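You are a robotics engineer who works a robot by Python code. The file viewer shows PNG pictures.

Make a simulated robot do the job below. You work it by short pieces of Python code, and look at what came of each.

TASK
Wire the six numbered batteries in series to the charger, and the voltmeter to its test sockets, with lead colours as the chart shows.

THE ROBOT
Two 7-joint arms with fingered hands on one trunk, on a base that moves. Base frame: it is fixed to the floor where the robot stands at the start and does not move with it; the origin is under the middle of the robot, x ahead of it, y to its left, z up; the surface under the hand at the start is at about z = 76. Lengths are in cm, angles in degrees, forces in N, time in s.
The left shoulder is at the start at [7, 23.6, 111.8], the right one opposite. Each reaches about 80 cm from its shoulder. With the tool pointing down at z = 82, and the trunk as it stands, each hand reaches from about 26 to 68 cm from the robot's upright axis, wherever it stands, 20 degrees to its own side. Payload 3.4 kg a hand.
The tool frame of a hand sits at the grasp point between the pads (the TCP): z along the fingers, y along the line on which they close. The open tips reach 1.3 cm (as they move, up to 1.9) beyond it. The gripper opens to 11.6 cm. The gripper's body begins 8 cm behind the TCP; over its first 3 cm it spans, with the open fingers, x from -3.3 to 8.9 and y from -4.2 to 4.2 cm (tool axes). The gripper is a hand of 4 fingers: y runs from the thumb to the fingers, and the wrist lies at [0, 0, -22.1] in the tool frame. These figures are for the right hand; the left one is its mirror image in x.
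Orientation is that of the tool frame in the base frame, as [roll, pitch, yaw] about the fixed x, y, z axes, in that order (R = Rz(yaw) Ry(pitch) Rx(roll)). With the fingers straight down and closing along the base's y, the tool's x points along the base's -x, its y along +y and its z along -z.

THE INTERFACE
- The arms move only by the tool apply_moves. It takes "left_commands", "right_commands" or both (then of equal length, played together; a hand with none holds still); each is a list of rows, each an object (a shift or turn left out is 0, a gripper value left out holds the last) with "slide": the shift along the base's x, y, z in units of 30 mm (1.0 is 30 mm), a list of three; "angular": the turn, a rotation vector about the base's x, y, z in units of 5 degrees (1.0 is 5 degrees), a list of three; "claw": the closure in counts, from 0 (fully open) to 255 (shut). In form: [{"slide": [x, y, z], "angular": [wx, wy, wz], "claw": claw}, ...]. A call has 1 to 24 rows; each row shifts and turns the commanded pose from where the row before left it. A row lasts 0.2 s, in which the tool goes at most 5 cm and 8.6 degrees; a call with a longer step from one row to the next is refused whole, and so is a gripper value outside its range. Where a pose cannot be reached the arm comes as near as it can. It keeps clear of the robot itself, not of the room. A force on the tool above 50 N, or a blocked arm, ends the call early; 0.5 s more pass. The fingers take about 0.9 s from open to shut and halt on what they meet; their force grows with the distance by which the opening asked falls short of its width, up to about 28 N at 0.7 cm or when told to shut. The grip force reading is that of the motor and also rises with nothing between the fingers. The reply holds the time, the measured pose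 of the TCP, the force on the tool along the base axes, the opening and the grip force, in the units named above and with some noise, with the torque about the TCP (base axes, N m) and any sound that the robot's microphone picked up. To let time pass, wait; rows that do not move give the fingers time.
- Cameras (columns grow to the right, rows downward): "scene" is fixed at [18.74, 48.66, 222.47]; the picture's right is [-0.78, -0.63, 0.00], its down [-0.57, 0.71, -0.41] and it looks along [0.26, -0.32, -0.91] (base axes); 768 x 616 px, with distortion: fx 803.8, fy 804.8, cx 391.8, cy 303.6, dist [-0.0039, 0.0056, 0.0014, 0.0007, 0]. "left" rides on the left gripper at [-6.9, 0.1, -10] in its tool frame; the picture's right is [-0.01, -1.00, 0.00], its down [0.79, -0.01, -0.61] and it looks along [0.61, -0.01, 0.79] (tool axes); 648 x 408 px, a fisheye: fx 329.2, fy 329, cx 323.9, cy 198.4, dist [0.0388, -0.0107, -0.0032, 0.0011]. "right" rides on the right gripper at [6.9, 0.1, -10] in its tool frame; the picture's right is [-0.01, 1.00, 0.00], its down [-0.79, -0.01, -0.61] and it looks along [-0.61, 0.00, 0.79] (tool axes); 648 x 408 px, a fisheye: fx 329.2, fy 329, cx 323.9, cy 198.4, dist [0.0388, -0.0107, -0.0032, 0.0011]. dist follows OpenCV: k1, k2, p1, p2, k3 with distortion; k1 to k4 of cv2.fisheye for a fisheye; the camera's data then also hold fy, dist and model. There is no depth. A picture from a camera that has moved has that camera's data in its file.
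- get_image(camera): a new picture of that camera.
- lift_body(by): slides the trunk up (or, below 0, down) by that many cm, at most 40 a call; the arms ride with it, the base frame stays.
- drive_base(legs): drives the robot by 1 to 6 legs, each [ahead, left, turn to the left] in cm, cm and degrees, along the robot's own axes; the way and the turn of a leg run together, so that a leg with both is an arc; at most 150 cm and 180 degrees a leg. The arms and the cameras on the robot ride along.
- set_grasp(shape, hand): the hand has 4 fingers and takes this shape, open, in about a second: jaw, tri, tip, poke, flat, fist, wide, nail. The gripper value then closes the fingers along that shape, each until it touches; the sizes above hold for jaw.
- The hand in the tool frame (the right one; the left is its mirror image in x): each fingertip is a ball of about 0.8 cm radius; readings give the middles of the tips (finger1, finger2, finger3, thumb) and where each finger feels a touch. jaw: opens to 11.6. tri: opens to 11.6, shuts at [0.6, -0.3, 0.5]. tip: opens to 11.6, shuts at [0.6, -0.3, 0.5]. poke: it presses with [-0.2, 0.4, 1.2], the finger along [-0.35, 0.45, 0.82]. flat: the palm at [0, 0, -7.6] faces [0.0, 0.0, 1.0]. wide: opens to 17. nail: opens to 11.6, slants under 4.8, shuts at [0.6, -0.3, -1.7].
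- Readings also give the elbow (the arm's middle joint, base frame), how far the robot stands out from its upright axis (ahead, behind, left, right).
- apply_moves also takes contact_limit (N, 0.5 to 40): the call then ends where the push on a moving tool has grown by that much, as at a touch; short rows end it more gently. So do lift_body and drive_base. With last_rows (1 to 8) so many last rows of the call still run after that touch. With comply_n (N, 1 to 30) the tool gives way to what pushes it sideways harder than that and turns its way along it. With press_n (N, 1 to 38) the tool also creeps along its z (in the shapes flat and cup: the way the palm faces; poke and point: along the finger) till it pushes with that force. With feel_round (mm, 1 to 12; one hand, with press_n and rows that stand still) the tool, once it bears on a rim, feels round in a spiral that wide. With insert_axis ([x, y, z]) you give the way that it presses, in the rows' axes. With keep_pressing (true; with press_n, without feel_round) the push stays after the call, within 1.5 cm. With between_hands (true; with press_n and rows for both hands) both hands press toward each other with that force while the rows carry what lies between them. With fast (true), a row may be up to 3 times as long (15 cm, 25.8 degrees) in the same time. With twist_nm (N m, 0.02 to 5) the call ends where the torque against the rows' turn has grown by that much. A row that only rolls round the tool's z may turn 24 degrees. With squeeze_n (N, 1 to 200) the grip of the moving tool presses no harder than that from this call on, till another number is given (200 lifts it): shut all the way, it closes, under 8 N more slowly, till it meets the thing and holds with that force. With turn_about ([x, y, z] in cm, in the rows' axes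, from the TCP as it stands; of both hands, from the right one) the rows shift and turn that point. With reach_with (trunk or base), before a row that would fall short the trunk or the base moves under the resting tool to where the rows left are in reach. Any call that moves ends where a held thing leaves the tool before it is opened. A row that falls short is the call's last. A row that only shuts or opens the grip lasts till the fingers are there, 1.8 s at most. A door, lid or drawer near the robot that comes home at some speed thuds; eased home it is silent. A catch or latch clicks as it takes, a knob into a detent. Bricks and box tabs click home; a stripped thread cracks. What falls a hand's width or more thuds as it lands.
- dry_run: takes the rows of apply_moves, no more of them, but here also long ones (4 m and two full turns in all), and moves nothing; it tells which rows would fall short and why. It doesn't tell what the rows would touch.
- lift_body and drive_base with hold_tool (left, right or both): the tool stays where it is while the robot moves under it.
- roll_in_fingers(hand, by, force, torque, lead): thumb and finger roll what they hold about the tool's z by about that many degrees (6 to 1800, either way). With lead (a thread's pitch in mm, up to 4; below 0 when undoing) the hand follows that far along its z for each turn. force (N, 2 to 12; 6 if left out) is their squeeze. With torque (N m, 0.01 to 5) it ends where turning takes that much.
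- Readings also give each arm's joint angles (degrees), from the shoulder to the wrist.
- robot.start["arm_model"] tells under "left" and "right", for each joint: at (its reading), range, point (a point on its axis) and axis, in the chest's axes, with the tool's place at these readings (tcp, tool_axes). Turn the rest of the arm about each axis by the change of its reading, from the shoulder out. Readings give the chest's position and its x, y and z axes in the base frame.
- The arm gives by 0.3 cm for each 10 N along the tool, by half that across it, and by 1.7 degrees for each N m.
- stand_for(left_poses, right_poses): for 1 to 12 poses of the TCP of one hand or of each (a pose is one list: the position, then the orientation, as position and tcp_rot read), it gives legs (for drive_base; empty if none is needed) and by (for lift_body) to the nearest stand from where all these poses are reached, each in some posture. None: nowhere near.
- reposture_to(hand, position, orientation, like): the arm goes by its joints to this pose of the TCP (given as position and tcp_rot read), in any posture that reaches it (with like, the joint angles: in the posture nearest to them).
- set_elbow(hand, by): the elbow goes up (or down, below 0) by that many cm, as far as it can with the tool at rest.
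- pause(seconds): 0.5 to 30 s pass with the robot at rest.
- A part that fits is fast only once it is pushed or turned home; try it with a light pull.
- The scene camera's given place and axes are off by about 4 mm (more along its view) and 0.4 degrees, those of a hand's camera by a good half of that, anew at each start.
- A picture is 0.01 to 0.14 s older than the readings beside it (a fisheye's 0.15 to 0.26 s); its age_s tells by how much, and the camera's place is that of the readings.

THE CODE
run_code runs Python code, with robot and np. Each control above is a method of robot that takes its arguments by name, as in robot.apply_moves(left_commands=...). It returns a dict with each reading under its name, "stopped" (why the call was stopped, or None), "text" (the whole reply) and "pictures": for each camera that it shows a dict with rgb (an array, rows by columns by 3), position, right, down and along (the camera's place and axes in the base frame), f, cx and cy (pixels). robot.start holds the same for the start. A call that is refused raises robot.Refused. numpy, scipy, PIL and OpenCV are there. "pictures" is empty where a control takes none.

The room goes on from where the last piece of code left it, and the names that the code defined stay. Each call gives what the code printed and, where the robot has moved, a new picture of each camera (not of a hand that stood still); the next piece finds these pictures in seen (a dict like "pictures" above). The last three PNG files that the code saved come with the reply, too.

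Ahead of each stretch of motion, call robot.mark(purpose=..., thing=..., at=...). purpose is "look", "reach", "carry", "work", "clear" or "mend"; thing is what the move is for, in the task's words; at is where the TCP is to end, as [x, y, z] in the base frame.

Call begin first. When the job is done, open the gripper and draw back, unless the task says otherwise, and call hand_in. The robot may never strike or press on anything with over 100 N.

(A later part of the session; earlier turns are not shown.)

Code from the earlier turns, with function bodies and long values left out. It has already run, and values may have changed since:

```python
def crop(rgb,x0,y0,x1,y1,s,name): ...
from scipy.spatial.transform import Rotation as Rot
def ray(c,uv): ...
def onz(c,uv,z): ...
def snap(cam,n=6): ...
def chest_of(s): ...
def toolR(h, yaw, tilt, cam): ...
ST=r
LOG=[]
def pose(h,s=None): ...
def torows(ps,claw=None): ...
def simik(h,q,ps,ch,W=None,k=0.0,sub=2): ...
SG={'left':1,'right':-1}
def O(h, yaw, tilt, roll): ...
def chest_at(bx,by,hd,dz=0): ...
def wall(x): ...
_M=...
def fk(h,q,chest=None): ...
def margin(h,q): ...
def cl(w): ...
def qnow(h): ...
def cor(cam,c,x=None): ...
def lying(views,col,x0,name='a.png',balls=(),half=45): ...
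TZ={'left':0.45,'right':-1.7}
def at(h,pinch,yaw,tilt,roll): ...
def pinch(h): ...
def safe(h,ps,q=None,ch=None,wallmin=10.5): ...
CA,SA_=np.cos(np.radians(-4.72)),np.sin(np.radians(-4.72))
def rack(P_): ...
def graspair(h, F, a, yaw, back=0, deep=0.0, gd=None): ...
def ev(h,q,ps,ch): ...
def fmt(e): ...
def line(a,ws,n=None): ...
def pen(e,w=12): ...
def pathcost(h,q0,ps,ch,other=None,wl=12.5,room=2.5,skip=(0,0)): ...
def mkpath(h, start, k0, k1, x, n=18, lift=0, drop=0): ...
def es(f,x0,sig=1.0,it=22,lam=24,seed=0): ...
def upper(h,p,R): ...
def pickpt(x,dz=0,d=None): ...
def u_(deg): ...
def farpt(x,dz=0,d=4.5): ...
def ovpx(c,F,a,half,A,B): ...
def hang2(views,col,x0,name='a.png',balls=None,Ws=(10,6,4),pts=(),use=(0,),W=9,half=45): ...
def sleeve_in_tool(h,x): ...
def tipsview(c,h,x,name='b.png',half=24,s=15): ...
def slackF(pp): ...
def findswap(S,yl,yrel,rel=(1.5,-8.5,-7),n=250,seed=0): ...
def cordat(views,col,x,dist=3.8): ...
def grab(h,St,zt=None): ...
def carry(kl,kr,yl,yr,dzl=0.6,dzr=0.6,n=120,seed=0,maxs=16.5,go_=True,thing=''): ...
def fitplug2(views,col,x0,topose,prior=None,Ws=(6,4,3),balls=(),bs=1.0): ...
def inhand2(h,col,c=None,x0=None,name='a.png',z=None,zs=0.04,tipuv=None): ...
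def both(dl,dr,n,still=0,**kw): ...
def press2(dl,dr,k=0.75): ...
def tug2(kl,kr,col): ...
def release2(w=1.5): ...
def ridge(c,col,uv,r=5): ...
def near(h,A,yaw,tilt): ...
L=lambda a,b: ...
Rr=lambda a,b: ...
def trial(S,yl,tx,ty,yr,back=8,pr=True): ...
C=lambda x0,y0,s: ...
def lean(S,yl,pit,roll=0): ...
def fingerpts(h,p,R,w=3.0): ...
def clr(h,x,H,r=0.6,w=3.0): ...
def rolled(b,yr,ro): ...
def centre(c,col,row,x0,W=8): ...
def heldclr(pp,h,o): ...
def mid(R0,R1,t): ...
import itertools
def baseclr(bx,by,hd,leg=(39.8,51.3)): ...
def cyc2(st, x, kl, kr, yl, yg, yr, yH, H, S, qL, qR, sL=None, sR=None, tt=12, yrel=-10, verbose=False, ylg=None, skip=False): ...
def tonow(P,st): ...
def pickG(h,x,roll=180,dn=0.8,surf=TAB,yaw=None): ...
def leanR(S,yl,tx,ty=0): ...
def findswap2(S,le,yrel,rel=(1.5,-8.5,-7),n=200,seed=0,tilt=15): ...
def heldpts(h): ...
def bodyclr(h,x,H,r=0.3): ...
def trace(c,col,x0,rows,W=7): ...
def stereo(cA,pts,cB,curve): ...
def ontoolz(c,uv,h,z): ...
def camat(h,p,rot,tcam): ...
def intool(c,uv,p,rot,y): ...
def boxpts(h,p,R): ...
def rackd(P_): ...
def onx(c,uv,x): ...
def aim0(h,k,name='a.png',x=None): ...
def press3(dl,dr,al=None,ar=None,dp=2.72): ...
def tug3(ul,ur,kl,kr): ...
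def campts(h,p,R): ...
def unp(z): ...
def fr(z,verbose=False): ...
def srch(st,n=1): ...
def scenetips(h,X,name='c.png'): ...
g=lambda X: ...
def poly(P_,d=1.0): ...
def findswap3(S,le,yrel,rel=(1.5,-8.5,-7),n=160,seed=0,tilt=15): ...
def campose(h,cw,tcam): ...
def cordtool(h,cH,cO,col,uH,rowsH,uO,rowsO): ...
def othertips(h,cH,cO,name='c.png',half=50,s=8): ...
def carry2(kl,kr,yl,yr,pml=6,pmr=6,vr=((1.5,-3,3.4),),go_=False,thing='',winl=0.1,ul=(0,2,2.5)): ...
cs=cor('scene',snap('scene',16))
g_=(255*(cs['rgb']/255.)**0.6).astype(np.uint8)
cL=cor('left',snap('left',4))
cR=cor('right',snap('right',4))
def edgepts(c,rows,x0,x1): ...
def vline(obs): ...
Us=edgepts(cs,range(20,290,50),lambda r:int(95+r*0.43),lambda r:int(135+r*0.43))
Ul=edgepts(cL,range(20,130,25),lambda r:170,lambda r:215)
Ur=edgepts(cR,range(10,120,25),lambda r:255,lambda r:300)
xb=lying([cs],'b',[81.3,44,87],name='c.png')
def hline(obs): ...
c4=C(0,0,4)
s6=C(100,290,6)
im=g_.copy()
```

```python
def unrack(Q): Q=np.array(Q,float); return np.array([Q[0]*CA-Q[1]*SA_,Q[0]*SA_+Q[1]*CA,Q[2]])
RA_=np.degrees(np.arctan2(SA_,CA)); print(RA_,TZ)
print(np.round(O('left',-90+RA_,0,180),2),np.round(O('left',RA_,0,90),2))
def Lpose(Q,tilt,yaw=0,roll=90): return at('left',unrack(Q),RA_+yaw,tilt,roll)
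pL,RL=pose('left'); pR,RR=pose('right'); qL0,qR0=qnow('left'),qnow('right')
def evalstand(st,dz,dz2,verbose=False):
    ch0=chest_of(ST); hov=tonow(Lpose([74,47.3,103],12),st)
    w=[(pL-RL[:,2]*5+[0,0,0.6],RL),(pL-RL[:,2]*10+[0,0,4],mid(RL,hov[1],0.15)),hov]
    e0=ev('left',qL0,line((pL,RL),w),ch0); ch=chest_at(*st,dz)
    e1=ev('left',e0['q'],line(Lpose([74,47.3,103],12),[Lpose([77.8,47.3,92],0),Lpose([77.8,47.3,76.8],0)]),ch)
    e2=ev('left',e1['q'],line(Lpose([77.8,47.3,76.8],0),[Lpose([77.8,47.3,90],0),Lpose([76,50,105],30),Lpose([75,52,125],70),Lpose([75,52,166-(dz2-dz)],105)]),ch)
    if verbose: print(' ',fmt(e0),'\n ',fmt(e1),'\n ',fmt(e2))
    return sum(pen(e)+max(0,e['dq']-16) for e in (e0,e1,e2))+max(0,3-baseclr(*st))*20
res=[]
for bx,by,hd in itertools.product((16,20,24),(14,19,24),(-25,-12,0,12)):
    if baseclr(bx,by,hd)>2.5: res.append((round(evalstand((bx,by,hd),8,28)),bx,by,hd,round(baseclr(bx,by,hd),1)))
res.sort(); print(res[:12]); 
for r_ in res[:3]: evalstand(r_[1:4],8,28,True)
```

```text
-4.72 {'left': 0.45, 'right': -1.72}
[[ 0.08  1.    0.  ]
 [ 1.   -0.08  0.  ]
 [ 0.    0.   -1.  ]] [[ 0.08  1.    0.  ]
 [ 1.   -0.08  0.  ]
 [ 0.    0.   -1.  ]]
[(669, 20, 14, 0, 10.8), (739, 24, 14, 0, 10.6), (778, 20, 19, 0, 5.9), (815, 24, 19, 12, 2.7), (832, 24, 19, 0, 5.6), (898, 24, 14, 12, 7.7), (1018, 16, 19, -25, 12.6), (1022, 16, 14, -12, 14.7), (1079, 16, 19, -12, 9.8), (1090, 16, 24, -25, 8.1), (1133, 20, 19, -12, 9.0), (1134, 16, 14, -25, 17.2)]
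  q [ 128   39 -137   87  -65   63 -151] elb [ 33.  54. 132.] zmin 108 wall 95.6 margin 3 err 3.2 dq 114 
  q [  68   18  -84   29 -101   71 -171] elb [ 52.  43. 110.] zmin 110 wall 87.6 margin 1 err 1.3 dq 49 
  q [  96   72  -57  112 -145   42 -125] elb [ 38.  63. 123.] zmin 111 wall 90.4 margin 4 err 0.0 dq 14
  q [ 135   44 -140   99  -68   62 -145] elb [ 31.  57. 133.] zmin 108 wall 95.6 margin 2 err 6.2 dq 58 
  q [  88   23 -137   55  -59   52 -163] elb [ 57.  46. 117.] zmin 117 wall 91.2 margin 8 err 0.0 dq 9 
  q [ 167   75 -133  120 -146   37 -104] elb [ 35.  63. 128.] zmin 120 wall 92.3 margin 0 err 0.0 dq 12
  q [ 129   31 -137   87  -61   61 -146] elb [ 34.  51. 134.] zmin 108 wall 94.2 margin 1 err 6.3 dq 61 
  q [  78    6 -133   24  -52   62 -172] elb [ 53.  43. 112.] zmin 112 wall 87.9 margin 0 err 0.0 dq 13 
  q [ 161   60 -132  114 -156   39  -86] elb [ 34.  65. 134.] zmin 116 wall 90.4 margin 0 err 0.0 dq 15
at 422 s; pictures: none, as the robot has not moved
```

```python
import inspect
from PIL import Image
cs=snap('scene',8); cL=snap('left',3); cR=snap('right',3)
Image.fromarray(cs['rgb']).resize((1536,1232),Image.LANCZOS).save('s.png')
Image.fromarray(np.vstack([cL['rgb'],cR['rgb']])).save('h.png')
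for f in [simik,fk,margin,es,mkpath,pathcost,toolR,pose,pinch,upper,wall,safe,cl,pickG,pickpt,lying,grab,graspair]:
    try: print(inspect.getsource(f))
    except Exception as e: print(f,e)
print(robot.start['arm_model']['left'])
print({k:v for k,v in ST.items() if k not in('text','pictures')})
```

```text
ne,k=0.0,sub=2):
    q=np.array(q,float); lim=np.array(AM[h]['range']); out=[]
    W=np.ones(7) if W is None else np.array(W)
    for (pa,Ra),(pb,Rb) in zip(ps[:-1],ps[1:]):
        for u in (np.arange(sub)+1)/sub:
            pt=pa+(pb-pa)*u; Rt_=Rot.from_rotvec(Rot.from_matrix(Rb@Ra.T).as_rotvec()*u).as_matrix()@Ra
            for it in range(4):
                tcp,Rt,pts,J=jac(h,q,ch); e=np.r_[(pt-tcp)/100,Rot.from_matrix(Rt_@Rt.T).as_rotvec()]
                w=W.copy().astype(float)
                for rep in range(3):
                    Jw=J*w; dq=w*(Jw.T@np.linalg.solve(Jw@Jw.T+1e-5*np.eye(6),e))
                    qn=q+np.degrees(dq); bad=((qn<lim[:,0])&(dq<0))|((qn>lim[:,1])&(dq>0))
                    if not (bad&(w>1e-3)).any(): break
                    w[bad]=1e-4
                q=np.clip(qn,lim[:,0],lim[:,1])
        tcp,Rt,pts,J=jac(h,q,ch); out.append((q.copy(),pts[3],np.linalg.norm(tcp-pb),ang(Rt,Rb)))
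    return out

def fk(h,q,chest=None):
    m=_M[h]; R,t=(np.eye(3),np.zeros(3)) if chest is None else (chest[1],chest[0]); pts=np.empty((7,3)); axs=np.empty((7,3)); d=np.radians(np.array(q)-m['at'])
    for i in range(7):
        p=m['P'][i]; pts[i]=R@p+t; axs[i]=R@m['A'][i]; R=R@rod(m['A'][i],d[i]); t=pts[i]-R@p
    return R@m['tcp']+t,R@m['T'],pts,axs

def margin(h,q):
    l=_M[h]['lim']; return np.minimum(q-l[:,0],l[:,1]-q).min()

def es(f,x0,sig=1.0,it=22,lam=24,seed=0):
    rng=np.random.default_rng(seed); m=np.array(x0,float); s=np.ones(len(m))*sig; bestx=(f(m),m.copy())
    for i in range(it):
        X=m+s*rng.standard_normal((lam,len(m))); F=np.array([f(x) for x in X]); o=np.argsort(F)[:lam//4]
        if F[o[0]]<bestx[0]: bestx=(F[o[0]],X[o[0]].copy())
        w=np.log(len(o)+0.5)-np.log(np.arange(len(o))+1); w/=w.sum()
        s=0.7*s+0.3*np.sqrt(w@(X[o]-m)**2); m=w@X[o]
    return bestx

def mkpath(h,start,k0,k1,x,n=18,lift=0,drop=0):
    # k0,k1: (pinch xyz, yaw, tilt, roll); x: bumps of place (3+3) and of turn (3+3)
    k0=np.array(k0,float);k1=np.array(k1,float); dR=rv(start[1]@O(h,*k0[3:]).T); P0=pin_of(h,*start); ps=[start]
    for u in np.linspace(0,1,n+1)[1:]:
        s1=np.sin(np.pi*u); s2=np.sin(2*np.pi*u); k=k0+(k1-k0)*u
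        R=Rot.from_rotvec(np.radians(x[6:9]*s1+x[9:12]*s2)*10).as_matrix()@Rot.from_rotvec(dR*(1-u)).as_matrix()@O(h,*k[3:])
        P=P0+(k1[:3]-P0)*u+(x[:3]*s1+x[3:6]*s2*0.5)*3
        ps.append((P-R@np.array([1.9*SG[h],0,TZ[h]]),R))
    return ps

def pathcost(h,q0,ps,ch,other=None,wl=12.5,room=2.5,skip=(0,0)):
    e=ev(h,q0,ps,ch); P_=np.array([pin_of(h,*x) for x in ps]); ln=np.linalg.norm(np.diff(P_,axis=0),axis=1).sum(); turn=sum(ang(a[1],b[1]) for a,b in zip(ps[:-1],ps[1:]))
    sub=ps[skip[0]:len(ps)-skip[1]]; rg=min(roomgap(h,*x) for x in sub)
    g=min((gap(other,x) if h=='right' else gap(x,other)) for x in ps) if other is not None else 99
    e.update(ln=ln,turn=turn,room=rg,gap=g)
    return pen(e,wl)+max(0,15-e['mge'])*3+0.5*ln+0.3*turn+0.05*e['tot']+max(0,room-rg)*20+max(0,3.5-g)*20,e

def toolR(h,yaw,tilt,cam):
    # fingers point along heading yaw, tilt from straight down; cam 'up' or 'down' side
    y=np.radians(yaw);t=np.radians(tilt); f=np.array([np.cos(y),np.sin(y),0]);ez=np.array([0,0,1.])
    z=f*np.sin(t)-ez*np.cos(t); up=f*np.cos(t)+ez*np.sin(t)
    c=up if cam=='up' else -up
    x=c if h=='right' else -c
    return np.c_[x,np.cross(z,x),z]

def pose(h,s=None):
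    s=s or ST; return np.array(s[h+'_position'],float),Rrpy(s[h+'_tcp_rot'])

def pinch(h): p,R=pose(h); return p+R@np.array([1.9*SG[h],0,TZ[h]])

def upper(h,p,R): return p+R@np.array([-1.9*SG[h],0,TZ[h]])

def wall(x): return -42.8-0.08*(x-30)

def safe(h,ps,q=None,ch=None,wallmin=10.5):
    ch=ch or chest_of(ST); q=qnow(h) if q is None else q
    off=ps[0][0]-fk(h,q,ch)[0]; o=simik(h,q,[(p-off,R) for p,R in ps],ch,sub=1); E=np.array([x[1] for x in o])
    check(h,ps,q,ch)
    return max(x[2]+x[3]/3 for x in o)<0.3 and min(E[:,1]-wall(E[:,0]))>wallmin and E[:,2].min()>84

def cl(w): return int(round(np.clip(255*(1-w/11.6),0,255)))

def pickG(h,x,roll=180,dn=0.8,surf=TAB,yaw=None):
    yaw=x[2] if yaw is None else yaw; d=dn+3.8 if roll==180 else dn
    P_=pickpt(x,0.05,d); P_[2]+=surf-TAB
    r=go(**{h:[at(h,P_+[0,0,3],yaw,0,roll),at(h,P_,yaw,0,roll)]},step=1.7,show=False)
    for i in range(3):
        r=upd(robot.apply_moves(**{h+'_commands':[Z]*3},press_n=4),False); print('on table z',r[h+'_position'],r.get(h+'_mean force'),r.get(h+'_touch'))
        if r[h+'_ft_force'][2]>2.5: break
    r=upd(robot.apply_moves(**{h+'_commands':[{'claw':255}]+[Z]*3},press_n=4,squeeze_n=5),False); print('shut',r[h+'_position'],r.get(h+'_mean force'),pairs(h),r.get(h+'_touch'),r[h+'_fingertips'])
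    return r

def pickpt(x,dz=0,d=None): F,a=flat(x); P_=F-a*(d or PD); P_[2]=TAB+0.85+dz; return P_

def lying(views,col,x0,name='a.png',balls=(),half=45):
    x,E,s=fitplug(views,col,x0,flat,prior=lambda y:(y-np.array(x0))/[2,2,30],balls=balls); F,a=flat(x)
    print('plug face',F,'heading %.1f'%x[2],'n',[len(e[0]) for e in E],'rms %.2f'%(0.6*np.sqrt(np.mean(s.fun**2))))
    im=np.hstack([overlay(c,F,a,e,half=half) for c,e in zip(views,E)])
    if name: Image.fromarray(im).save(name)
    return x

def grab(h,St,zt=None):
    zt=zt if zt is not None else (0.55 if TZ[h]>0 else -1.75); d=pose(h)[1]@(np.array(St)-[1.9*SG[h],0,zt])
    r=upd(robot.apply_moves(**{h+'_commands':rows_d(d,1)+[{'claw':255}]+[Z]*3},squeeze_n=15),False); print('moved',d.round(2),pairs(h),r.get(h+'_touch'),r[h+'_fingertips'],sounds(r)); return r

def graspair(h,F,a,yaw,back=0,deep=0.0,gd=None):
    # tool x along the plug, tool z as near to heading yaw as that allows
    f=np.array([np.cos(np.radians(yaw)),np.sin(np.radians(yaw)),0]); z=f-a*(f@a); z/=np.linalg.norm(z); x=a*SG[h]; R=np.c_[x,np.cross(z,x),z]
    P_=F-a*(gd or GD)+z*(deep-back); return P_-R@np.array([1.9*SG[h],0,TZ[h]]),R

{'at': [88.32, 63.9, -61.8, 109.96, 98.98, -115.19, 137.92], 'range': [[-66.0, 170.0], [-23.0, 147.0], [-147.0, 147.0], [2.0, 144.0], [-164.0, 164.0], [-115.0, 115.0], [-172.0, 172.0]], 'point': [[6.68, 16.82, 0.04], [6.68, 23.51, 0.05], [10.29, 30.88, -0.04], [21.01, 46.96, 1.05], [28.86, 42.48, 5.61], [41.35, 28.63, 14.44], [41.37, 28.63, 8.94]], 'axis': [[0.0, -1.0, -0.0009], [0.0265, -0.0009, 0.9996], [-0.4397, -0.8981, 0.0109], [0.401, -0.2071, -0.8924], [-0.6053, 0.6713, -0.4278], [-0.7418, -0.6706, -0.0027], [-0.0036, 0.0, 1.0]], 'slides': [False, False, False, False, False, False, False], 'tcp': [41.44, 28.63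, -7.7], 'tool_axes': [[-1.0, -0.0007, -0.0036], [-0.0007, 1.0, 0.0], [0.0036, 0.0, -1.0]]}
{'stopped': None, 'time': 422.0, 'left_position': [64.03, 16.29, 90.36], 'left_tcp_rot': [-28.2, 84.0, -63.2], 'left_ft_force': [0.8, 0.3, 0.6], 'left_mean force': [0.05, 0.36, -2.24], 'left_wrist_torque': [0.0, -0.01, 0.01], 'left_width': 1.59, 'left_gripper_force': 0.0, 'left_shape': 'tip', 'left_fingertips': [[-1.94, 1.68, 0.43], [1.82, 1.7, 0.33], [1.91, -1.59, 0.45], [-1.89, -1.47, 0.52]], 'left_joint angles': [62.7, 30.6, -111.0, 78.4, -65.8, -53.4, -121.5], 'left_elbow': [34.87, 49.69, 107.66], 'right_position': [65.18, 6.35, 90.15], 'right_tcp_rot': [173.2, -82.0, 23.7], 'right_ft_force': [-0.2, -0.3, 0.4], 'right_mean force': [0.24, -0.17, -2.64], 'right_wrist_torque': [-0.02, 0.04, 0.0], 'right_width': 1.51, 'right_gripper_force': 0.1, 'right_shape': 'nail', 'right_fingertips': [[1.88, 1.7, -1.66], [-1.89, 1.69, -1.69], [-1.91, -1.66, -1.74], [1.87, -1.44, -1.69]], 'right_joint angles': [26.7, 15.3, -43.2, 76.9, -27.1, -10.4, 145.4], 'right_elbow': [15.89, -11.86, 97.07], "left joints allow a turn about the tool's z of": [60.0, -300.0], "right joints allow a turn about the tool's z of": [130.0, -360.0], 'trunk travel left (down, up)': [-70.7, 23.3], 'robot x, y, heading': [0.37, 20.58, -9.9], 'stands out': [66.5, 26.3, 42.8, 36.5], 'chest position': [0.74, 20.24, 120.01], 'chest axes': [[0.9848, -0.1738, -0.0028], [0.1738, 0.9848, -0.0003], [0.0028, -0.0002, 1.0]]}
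at 422 s; pictures: s.png, h.png
```

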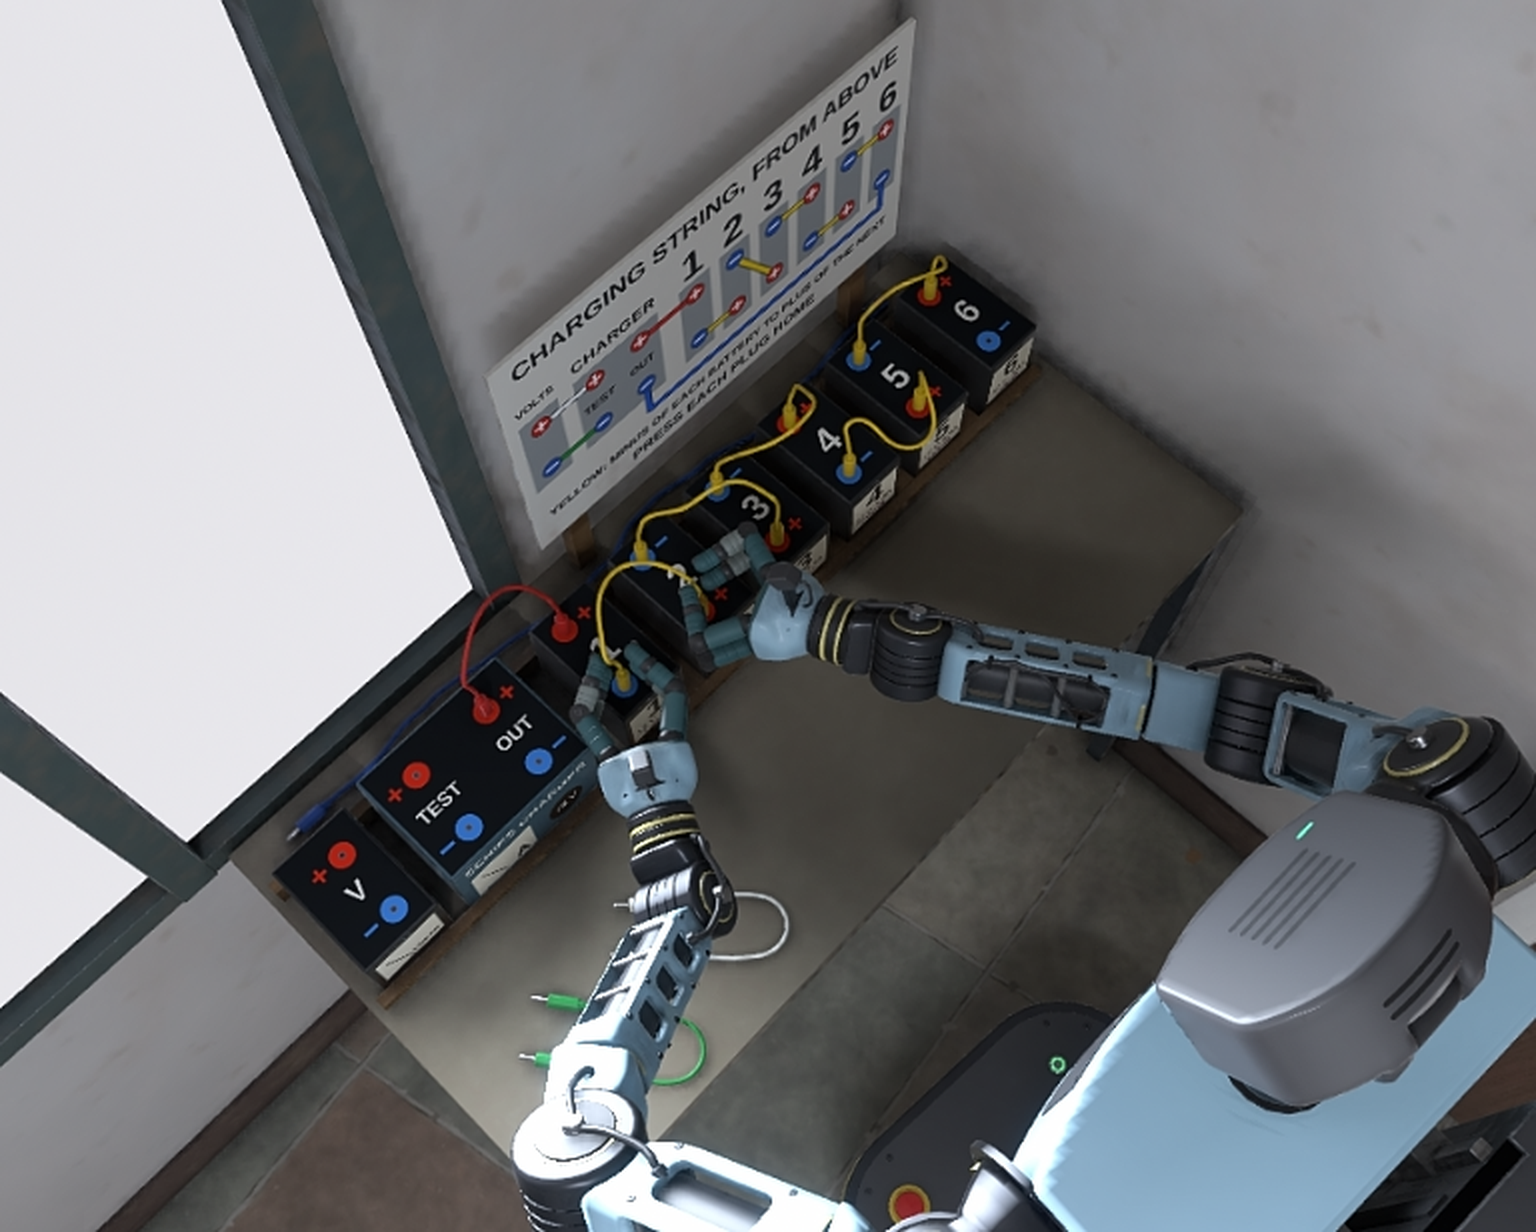

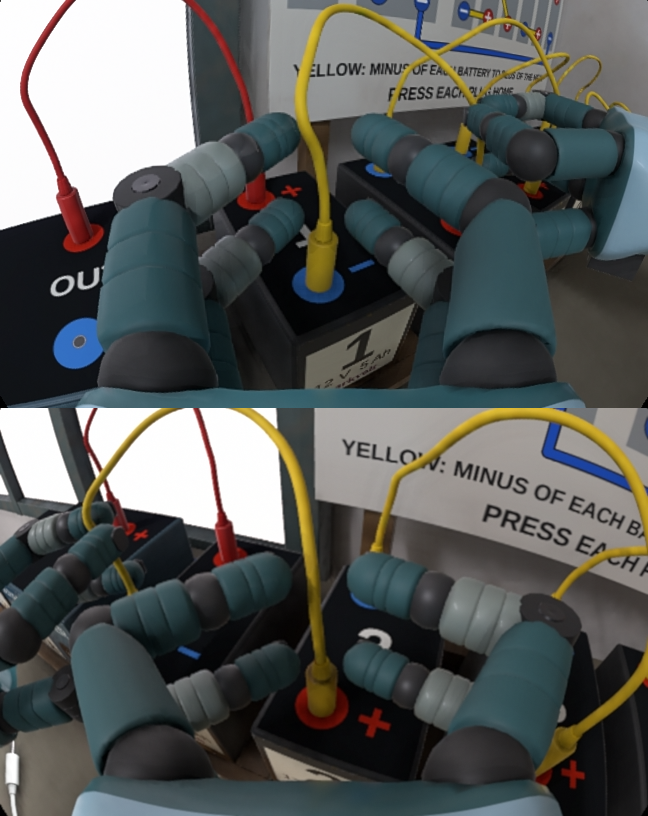

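```python
cs=snap('scene',16)
im=cs['rgb'].astype(float)
def Zm(x0,y0,x1,y1,s,g=0.6):
    a=(255*(im[y0:y1,x0:x1]/255)**g).astype(np.uint8); return Image.fromarray(a).resize(((x1-x0)*s,(y1-y0)*s),Image.BICUBIC)
Zm(90,290,280,480,7).save('a.png'); Zm(250,110,500,330,6).save('b.png')
```

```text
at 422 s; pictures: a.png, b.png
```

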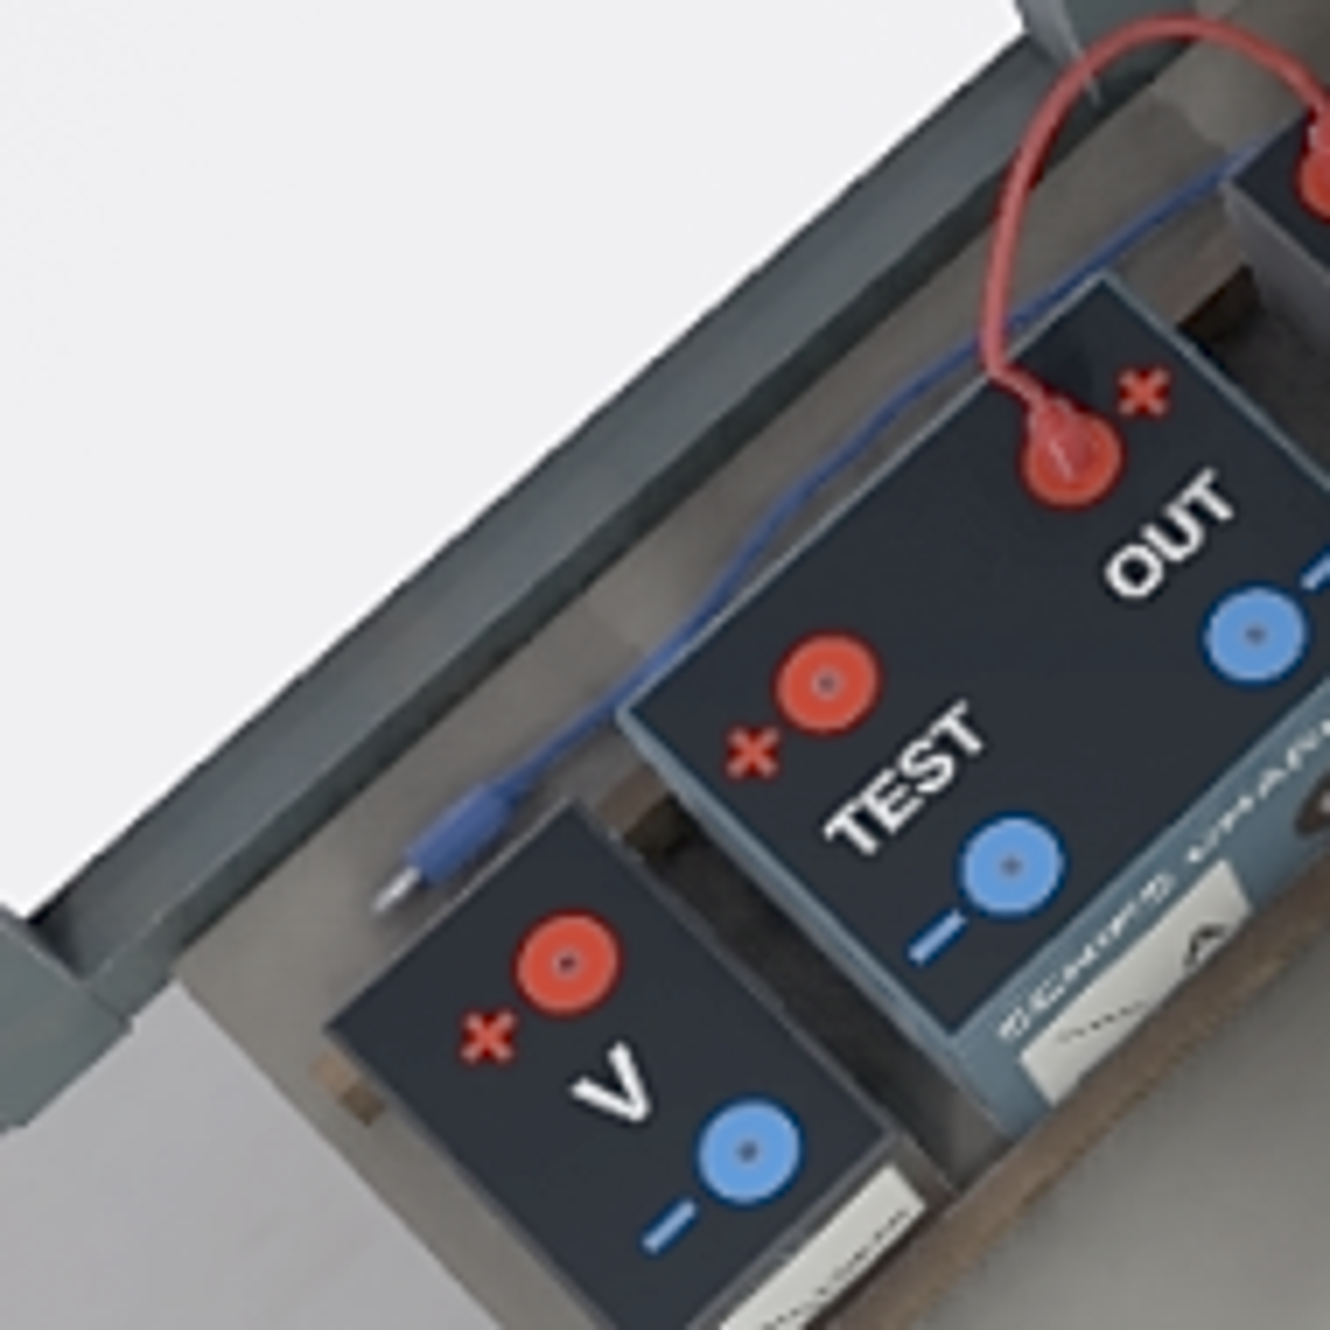

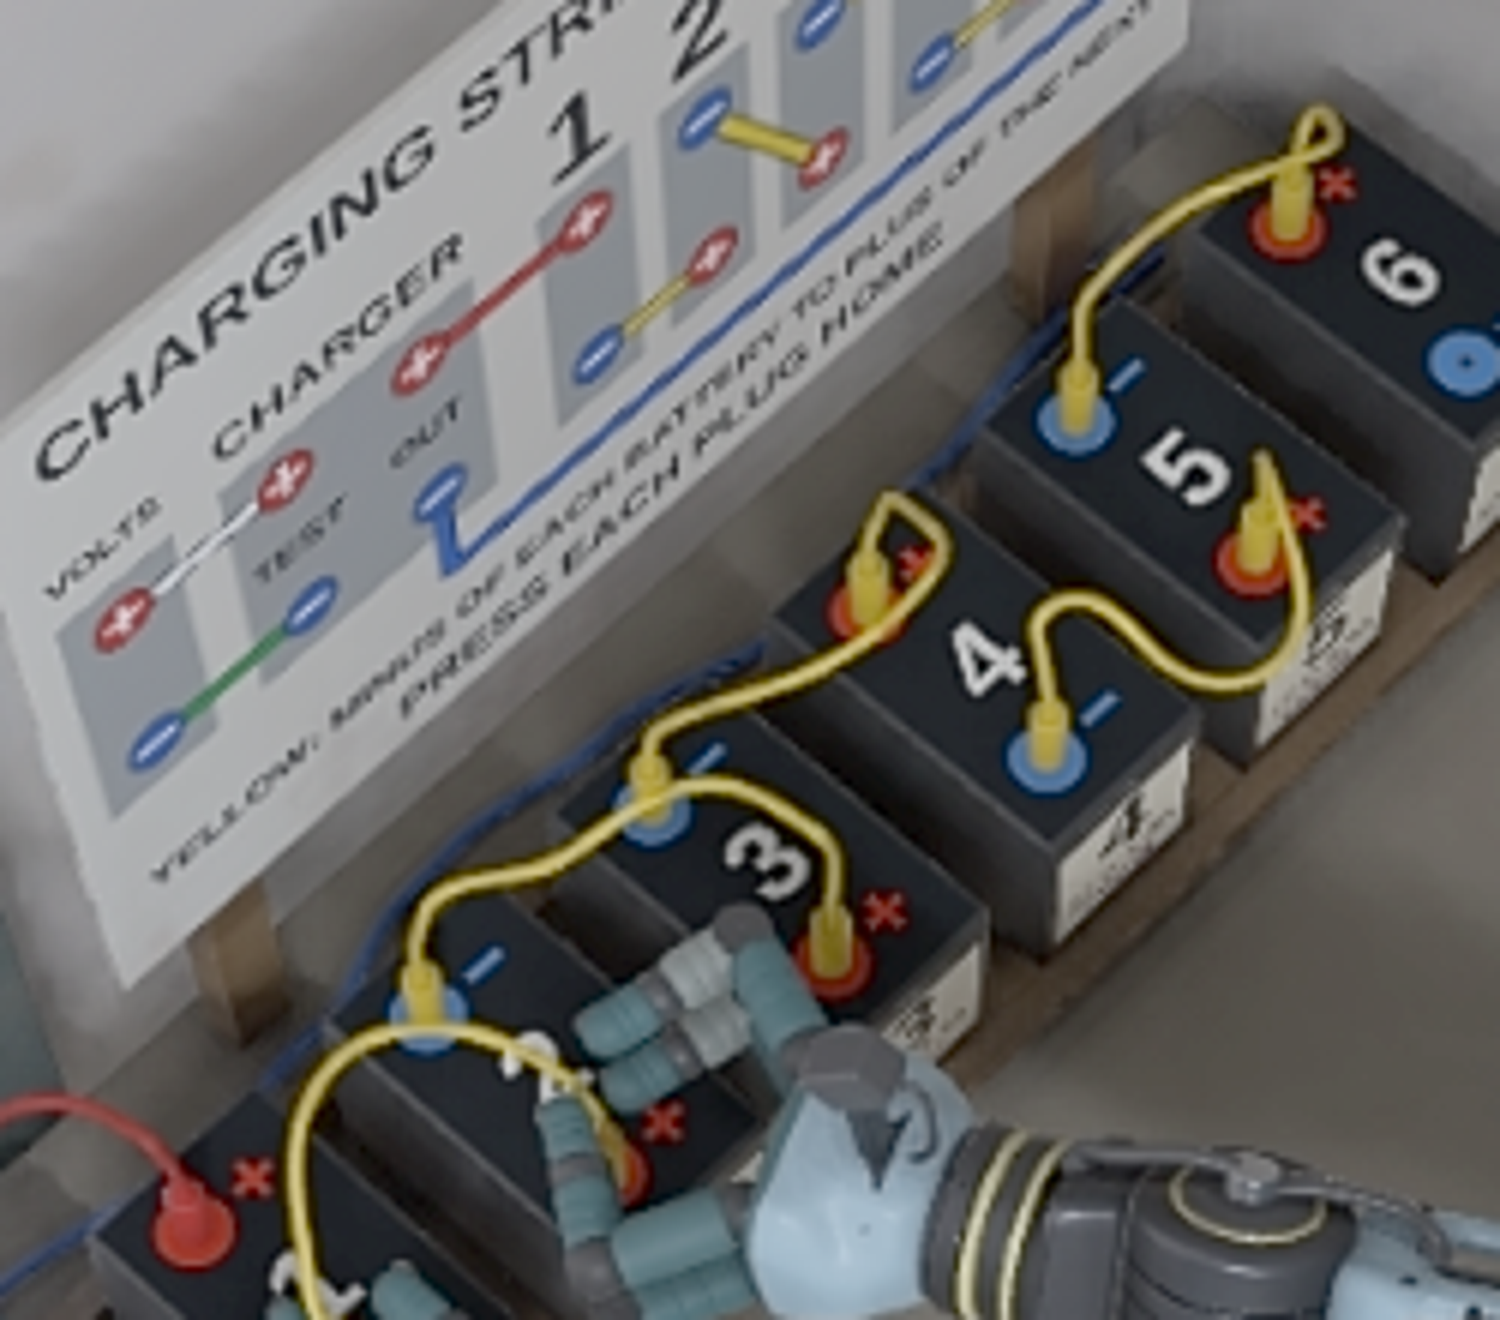

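```python
seen_st=[]
for l in LOG:
    s=l.get('robot x, y, heading')
    if s and (not seen_st or np.abs(np.array(s)-seen_st[-1]).max()>1): seen_st.append(np.array(s))
print([list(s.round(0)) for s in seen_st])
Zm(400,400,768,616,4,0.7).save('a.png')
bx,by,hd=ST['robot x, y, heading']; Rb=Rot.from_euler('z',-hd,degrees=True).as_matrix()
for uv in [(578,493),(550,535),(517,590),(530,610),(600,430),(620,410)]:
    print(uv,[ (Rb@(onz(cs,*uv,z)-[bx,by,0]))[:2].round(1) if True else 0 for z in (76,110,125)]) if onz.__code__.co_argcount==4 else print(uv,[ (Rb@(onz(cs,uv,z)-[bx,by,0]))[:2].round(1) for z in (76,110,125)])
```

```text
[[np.float64(0.0), np.float64(-0.0), np.float64(-0.0)], [np.float64(9.0), np.float64(10.0), np.float64(-25.0)], [np.float64(12.0), np.float64(18.0), np.float64(-28.0)], [np.float64(3.0), np.float64(13.0), np.float64(-15.0)], [np.float64(11.0), np.float64(21.0), np.float64(-34.0)], [np.float64(20.0), np.float64(21.0), np.float64(-34.0)], [np.float64(11.0), np.float64(21.0), np.float64(-34.0)], [np.float64(6.0), np.float64(24.0), np.float64(-27.0)], [np.float64(2.0), np.float64(37.0), np.float64(-10.0)], [np.float64(0.0), np.float64(21.0), np.float64(-10.0)]]
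(578, 493) [array([ 12.7, -13.5]), array([12.8, -3.2]), array([12.9,  1.3])]
(550, 535) [array([10.9, -4.4]), array([11.5,  3.8]), array([11.7,  7.4])]
(517, 590) [array([8.3, 6.5]), array([ 9.4, 12.1]), array([10. , 14.6])]
(530, 610) [array([4.6, 7.1]), array([ 6.6, 12.6]), array([ 7.5, 15. ])]
(600, 430) [array([ 18. , -25.1]), array([ 16.9, -12.1]), array([16.4, -6.4])]
(620, 410) [array([ 18.1, -30.8]), array([ 17. , -16.5]), array([ 16.5, -10.2])]
at 422 s; pictures: a.png
```

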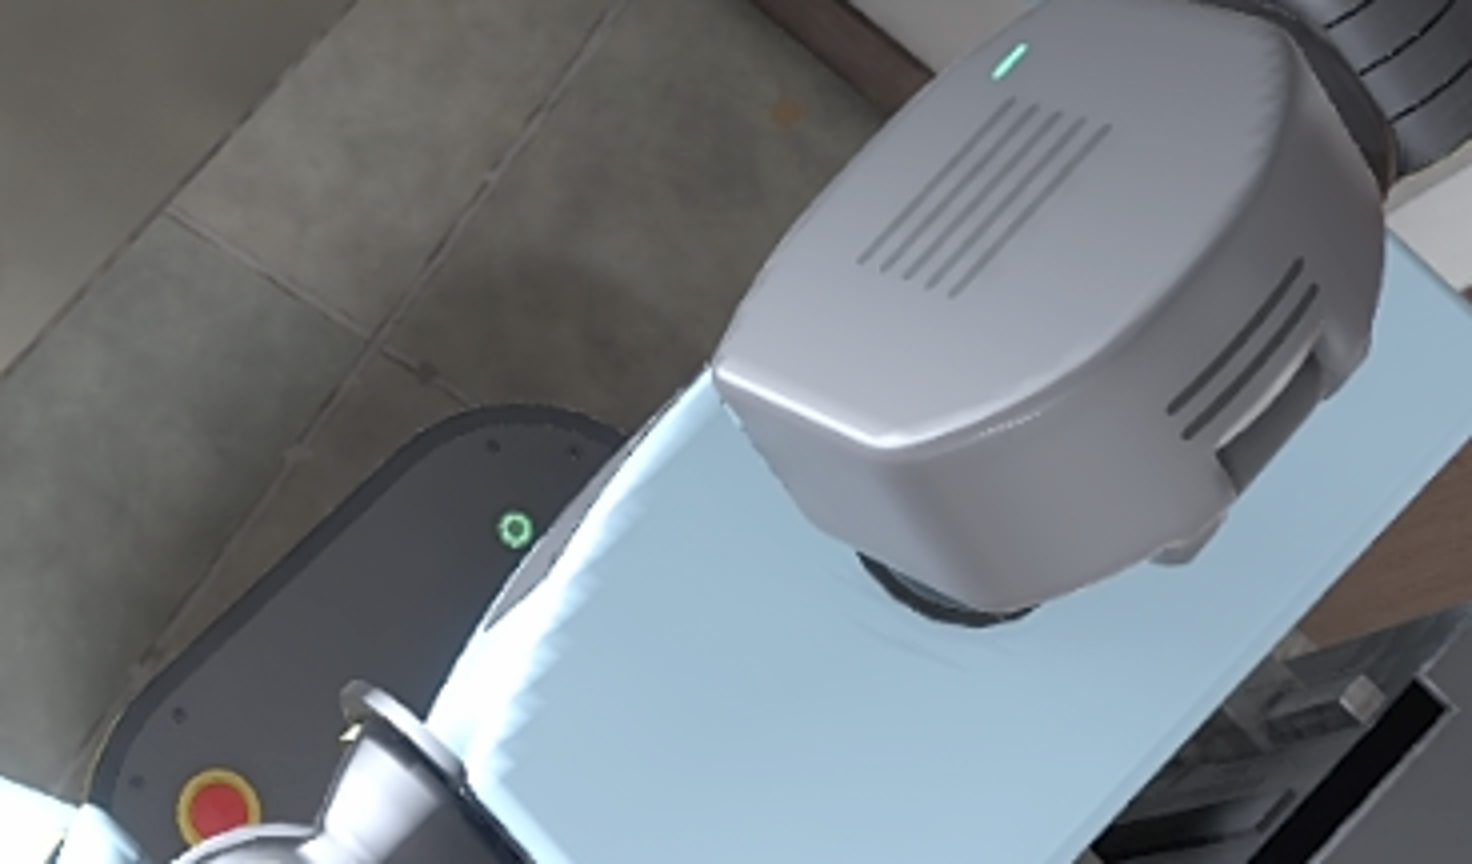

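```python
from scipy.optimize import least_squares
def ikbest(h,P,ch,q0,wm=0.02):
    lim=_M[h]['lim']; c=lim.mean(1); hw=(lim[:,1]-lim[:,0])/2
    def f(q):
        p,R,_,_=fk(h,q,ch); m=np.minimum(q-lim[:,0],lim[:,1]-q)
        return np.r_[p-P[0],np.degrees(Rot.from_matrix(R@P[1].T).as_rotvec())/3,wm*np.maximum(0,35-m)*0.3,0.0008*(q-q0)]
    s=least_squares(f,np.clip(q0,lim[:,0]+1,lim[:,1]-1),bounds=(lim[:,0],lim[:,1])); q=s.x
    return q,float(np.linalg.norm(f(q)[:6])),fk(h,q,ch)[2][3]
PK=Lpose([77.8,47.3,76.8],0)
print(PK[0],PK[1].round(2),TZ,SG)
qA=np.array([80,40,-70,50,-80,90,40.]); qB=np.array([80,40,-70,50,99,-90,-130.])
for st in [(20,14,0),(24,19,0),(28,18,0),(32,20,0),(22,20,-20),(26,16,-20),(30,14,-20),(20,21,-34),(25,17,-34),(28,18,10)]:
    for dz in (0,8):
        ch=chest_at(*st,dz); out=[]
        for q0 in (qA,qB):
            q,e,E=ikbest('left',PK,ch,q0); out.append('%s e%.2f m%.0f E%s'%(q.round().astype(int),e,margin('left',q),E.round()))
        print(st,dz,'clr %.1f'%baseclr(*st),*out)
```

```text
[81.27 38.84 77.25] [[ 0.08  1.    0.  ]
 [ 1.   -0.08  0.  ]
 [ 0.    0.   -1.  ]] {'left': 0.45, 'right': -1.72} {'left': 1, 'right': -1}
(20, 14, 0) 0 clr 10.8 [  78    3 -147    2  -32   80  172] e1.51 m0 E[ 53.  37. 104.] [ 74  24 -82  44  79 -80  15] e0.00 m35 E[ 52.  46. 105.]
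(20, 14, 0) 8 clr 10.8 [  70    2 -147    2  -31   68  172] e0.62 m0 E[ 52.  37. 108.] [ 68   9 -85  16  83 -70   2] e0.06 m14 E[ 53.  39. 110.]
(24, 19, 0) 0 clr 5.6 [  77   -2 -147    2  -30   85  172] e4.42 m0 E[ 57.  40. 104.] [ 73  30 -85  64  79 -81  30] e0.00 m34 E[ 55.  54. 105.]
(24, 19, 0) 8 clr 5.6 [  69   -1 -147    2  -30   73  172] e3.04 m0 E[ 56.  40. 108.] [ 62  23 -77  52  68 -75  24] e0.00 m40 E[ 54.  51. 108.]
(28, 18, 0) 0 clr 6.6 [ 100   22 -147   59  -31   58  172] e6.55 m0 E[ 61.  50. 114.] [ 72  39 -85  80  77 -81  37] e0.00 m34 E[ 57.  56. 105.]
(28, 18, 0) 8 clr 6.6 [  87   17 -147   48  -30   54  172] e5.46 m0 E[ 61.  48. 116.] [ 55  32 -71  70  63 -79  30] e0.00 m36 E[ 56.  54. 106.]
(32, 20, 0) 0 clr 4.6 [ 104   27 -147   72  -31   53  172] e8.11 m0 E[ 64.  55. 116.] [ 71  43 -87  92  76 -81  45] e0.00 m34 E[ 60.  60. 105.]
(32, 20, 0) 8 clr 4.6 [  92   23 -147   64  -31   45  172] e7.01 m0 E[ 65.  53. 118.] [ 52  36 -72  82  61 -80  39] e0.00 m35 E[ 58.  58. 106.]
(22, 20, -20) 0 clr 8.8 [ 101   46 -147   59  -36   62  172] e7.11 m0 E[ 62.  50. 113.] [ 62  63 -74  85  78 -80  37] e0.00 m35 E[ 57.  57. 105.]
(22, 20, -20) 8 clr 8.8 [  66   19 -147    2  -23   79  172] e5.93 m0 E[ 61.  39. 107.] [ 53  56 -74  76  74 -71  34] e0.00 m44 E[ 58.  55. 110.]
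(26, 16, -20) 0 clr 11.2 [ 106   59 -147   71  -45   60  172] e7.71 m0 E[ 63.  52. 114.] [ 62  74 -79  97  81 -75  38] e0.00 m40 E[ 58.  57. 108.]
(26, 16, -20) 8 clr 11.2 [  93   54 -147   67  -40   47  172] e6.07 m0 E[ 64.  50. 119.] [ 52  68 -78  88  76 -66  37] e0.00 m49 E[ 59.  55. 112.]
(30, 14, -20) 0 clr 11.7 [ 110   71 -147   81  -53   60  172] e8.59 m0 E[ 63.  54. 113.] [ 62  83 -83 107  81 -72  40] e0.00 m37 E[ 59.  57. 109.]
(30, 14, -20) 8 clr 11.7 [  96   64 -147   77  -46   44  172] e6.80 m0 E[ 65.  52. 119.] [ 52  76 -83  98  76 -62  40] e0.00 m46 E[ 61.  55. 114.]
(20, 21, -34) 0 clr 9.5 [ 104   67 -147   62  -43   64  172] e7.68 m0 E[ 63.  50. 113.] [ 63  84 -83  92  87 -71  38] e0.00 m44 E[ 58.  56. 110.]
(20, 21, -34) 8 clr 9.5 [  91   63 -147   61  -36   49  172] e5.78 m0 E[ 64.  48. 118.] [ 55  77 -85  83  85 -60  36] e0.00 m55 E[ 60.  54. 115.]
(25, 17, -34) 0 clr 10.0 [-44 147 -30 105   1  23 165] e0.01 m0 E[ 67.  36. 126.] [ 65  97 -90 105  86 -66  38] e0.00 m39 E[ 59.  56. 112.]
(25, 17, -34) 8 clr 10.0 [  96   77 -147   73  -47   47  172] e6.54 m0 E[ 65.  50. 118.] [ 56  88 -93  96  84 -54  39] e0.00 m48 E[ 62.  53. 118.]
(28, 18, 10) 0 clr 4.1 [  77  -11 -147    2  -33   84  172] e4.31 m0 E[ 57.  40. 104.] [ 74  20 -88  63  78 -81  30] e0.00 m34 E[ 55.  53. 105.]
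(28, 18, 10) 8 clr 4.1 [  69  -10 -147    2  -34   73  172] e2.93 m0 E[ 56.  40. 108.] [ 62  13 -78  51  66 -77  23] e0.00 m36 E[ 54.  50. 108.]
at 422 s; pictures: none, as the robot has not moved
```

```python
stB=(19,21,-32)
print(baseclr(*stB))
chB=chest_at(*stB,8); ch0=chest_of(ST); pL,RL=pose('left'); qL0=qnow('left')
qC=np.array([55,77,-85,83,-95,60,-144.])
for st in [(17,21,-30),(19,21,-32),(20,21,-34),(22,21,-25),(24,19,-15),(26,20,-10)]:
    ch=chest_at(*st,8); q,e,E=ikbest('left',PK,ch,qC); print(st,'clr %.1f'%baseclr(*st),q.round(),round(e,2),E.round())
    for sw in (-60,-45):
        q0=qC.copy(); q0[2]=sw; q0[0]=35; q,e,E=ikbest('left',PK,ch,q0,wm=0.002); print('      ',q.round(),round(e,2),E.round())
```

```text
10.018178009590368
(17, 21, -30) clr 10.9 [  62.   65.  -89.   69.  -92.   63. -150.] 0.0 [ 57.  52. 113.]
       [  45.   63.  -63.   69. -103.   70. -151.] 0.0 [ 56.  52. 110.]
       [  40.   62.  -56.   69. -107.   72. -152.] 0.0 [ 56.  52. 109.]
(19, 21, -32) clr 10.0 [  60.   72.  -89.   78.  -94.   61. -146.] 0.0 [ 59.  53. 114.]
       [  39.   70.  -62.   78. -102.   67. -146.] 0.0 [ 58.  54. 112.]
       [  34.   69.  -54.   78. -104.   69. -147.] 0.0 [ 57.  54. 111.]
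(20, 21, -34) clr 9.5 [  57.   77.  -88.   83.  -94.   59. -144.] 0.0 [ 60.  54. 115.]
       [  36.   75.  -62.   83. -100.   64. -144.] 0.0 [ 59.  54. 113.]
       [  29.   74.  -53.   83. -102.   66. -145.] 0.0 [ 58.  54. 112.]
(22, 21, -25) clr 8.3 [  63.   65.  -91.   81.  -98.   63. -141.] 0.0 [ 60.  55. 113.]
       [  44.   63.  -64.   81. -107.   71. -143.] 0.0 [ 58.  56. 110.]
       [  39.   61.  -57.   81. -110.   73. -144.] 0.0 [ 58.  56. 109.]
(24, 19, -15) clr 8.6 [  69.   53.  -97.   76.  -97.   64. -143.] 0.0 [ 59.  55. 113.]
       [  50.   51.  -69.   76. -111.   75. -146.] 0.0 [ 57.  55. 108.]
       [  46.   50.  -62.   76. -114.   77. -147.] 0.0 [ 56.  55. 107.]
(26, 20, -10) clr 6.5 [  69.   46.  -97.   76. -100.   66. -141.] 0.0 [ 59.  56. 112.]
       [  53.   44.  -71.   76. -113.   76. -144.] 0.0 [ 57.  56. 108.]
       [  49.   43.  -65.   76. -117.   79. -145.] 0.0 [ 57.  56. 107.]
at 422 s; pictures: none, as the robot has not moved
```

```python
def jline(h,q0,q1,ch,n,off=0): return [(lambda x:(x[0]+off,x[1]))(fk(h,q0+(q1-q0)*u,ch)) for u in np.linspace(0,1,n+1)]
def trace_q(h,q,ps,ch,off=None):
    off=ps[0][0]-fk(h,q,ch)[0] if off is None else off
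    return np.array([x[0] for x in simik(h,q,[(p-off,R) for p,R in ps],ch,sub=2)])
stB=(19,21,-32); chB=chest_at(*stB,8)
HOV=Lpose([72,47.3,99],14); hov=tonow(HOV,stB)
ret=[(pL-RL[:,2]*5+[0,0,0.6],RL),(pL-RL[:,2]*9+[0,0,3],RL)]
p1=line((pL,RL),ret); e0=ev('left',qL0,p1,ch0); print(fmt(e0)); q1=e0['q']; off=pL-fk('left',qL0,ch0)[0]; print(off)
for sw in (-100,-85,-70):
    q0=qC.copy(); q0[2]=sw; q0[0]=60+(sw+89)*-0.75; qh,e,E=ikbest('left',hov,ch0,q0,wm=0.002); print('hover q',qh.round(),E.round())
    ps=jline('left',q1,qh,ch0,16,off); Q=trace_q('left',q1,ps,ch0); print(Q[1::4].round().astype(int)); print(fmt(ev('left',q1,ps,ch0)))
    print(np.array([p for p,R in ps])[::2].round())
    print(robot.dry_run(left_commands=torows(p1+ps[1:]))['text'])
```

```text
q [  63   47 -114  103  -67  -59 -130] elb [ 32.  57. 110.] zmin 108 wall 95.5 margin 33 err 0.0 dq 8
[ 0.33  0.02 -0.26]
hover q [  82.  103.  -81.  123.  -98.   80. -132.] [ 13.  70. 121.]
[[  71   53 -117  105  -69  -45 -129]
 [  86   66 -121  110  -80  -13 -124]
 [ 116   79 -138  115  -80   21 -133]
 [ 129   98 -131  120  -98   68 -133]]
q [ 121  105 -115  123 -104   89 -134] elb [ 13.  69. 117.] zmin 111 wall 101.0 margin 18 err 0.0 dq 39
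[[57. 21. 93.]
 [57. 22. 93.]
 [57. 23. 94.]
 [57. 26. 94.]
 [56. 30. 94.]
 [55. 36. 94.]
 [53. 43. 95.]
 [50. 51. 96.]
 [46. 59. 99.]]
every row is in reach
left fingertips at the last pose, as now bent (base frame): [[48.2, 57.5, 99.3], [47.0, 61.1, 99.3], [44.1, 60.2, 98.5], [45.3, 56.6, 98.4]]
hover q [  69.  104.  -70.  123.  -96.   77. -132.] [ 13.  70. 122.]
[[  70   52 -117  105  -69  -46 -128]
 [  85   66 -121  110  -79  -15 -123]
 [ 118   79 -142  116  -75   17 -136]
 [ 132  100 -135  120  -98   69 -132]]
q [ 135  107 -126  123 -106   92 -135] elb [ 13.  69. 115.] zmin 111 wall 101.0 margin 3 err 0.0 dq 38
[[57. 21. 93.]
 [57. 22. 93.]
 [57. 24. 93.]
 [57. 26. 94.]
 [56. 30. 94.]
 [55. 36. 94.]
 [53. 43. 94.]
 [50. 51. 96.]
 [46. 59. 99.]]
every row is in reach
left fingertips at the last pose, as now bent (base frame): [[48.2, 57.5, 99.3], [47.1, 61.1, 99.3], [44.1, 60.2, 98.5], [45.3, 56.6, 98.4]]
hover q [  56.  106.  -59.  123.  -94.   74. -131.] [ 13.  69. 124.]
[[  70   53 -116  105  -68  -47 -128]
 [  83   66 -120  110  -78  -18 -123]
 [ 106   68 -142  114 -150    5  -56]
 [ 131  101 -134  120  -98   68 -132]]
q [ 130  106 -122  123 -105   91 -134] elb [ 13.  69. 116.] zmin 111 wall 101.0 margin 6 err 0.0 dq 42
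[[57. 21. 93.]
 [57. 22. 93.]
 [58. 24. 93.]
 [57. 27. 93.]
 [56. 31. 93.]
 [55. 37. 93.]
 [53. 43. 94.]
 [50. 51. 96.]
 [46. 59. 99.]]
every row is in reach
left fingertips at the last pose, as now bent (base frame): [[48.2, 57.5, 99.3], [47.1, 61.1, 99.3], [44.1, 60.2, 98.5], [45.3, 56.6, 98.4]]
at 422 s; pictures: scene
```

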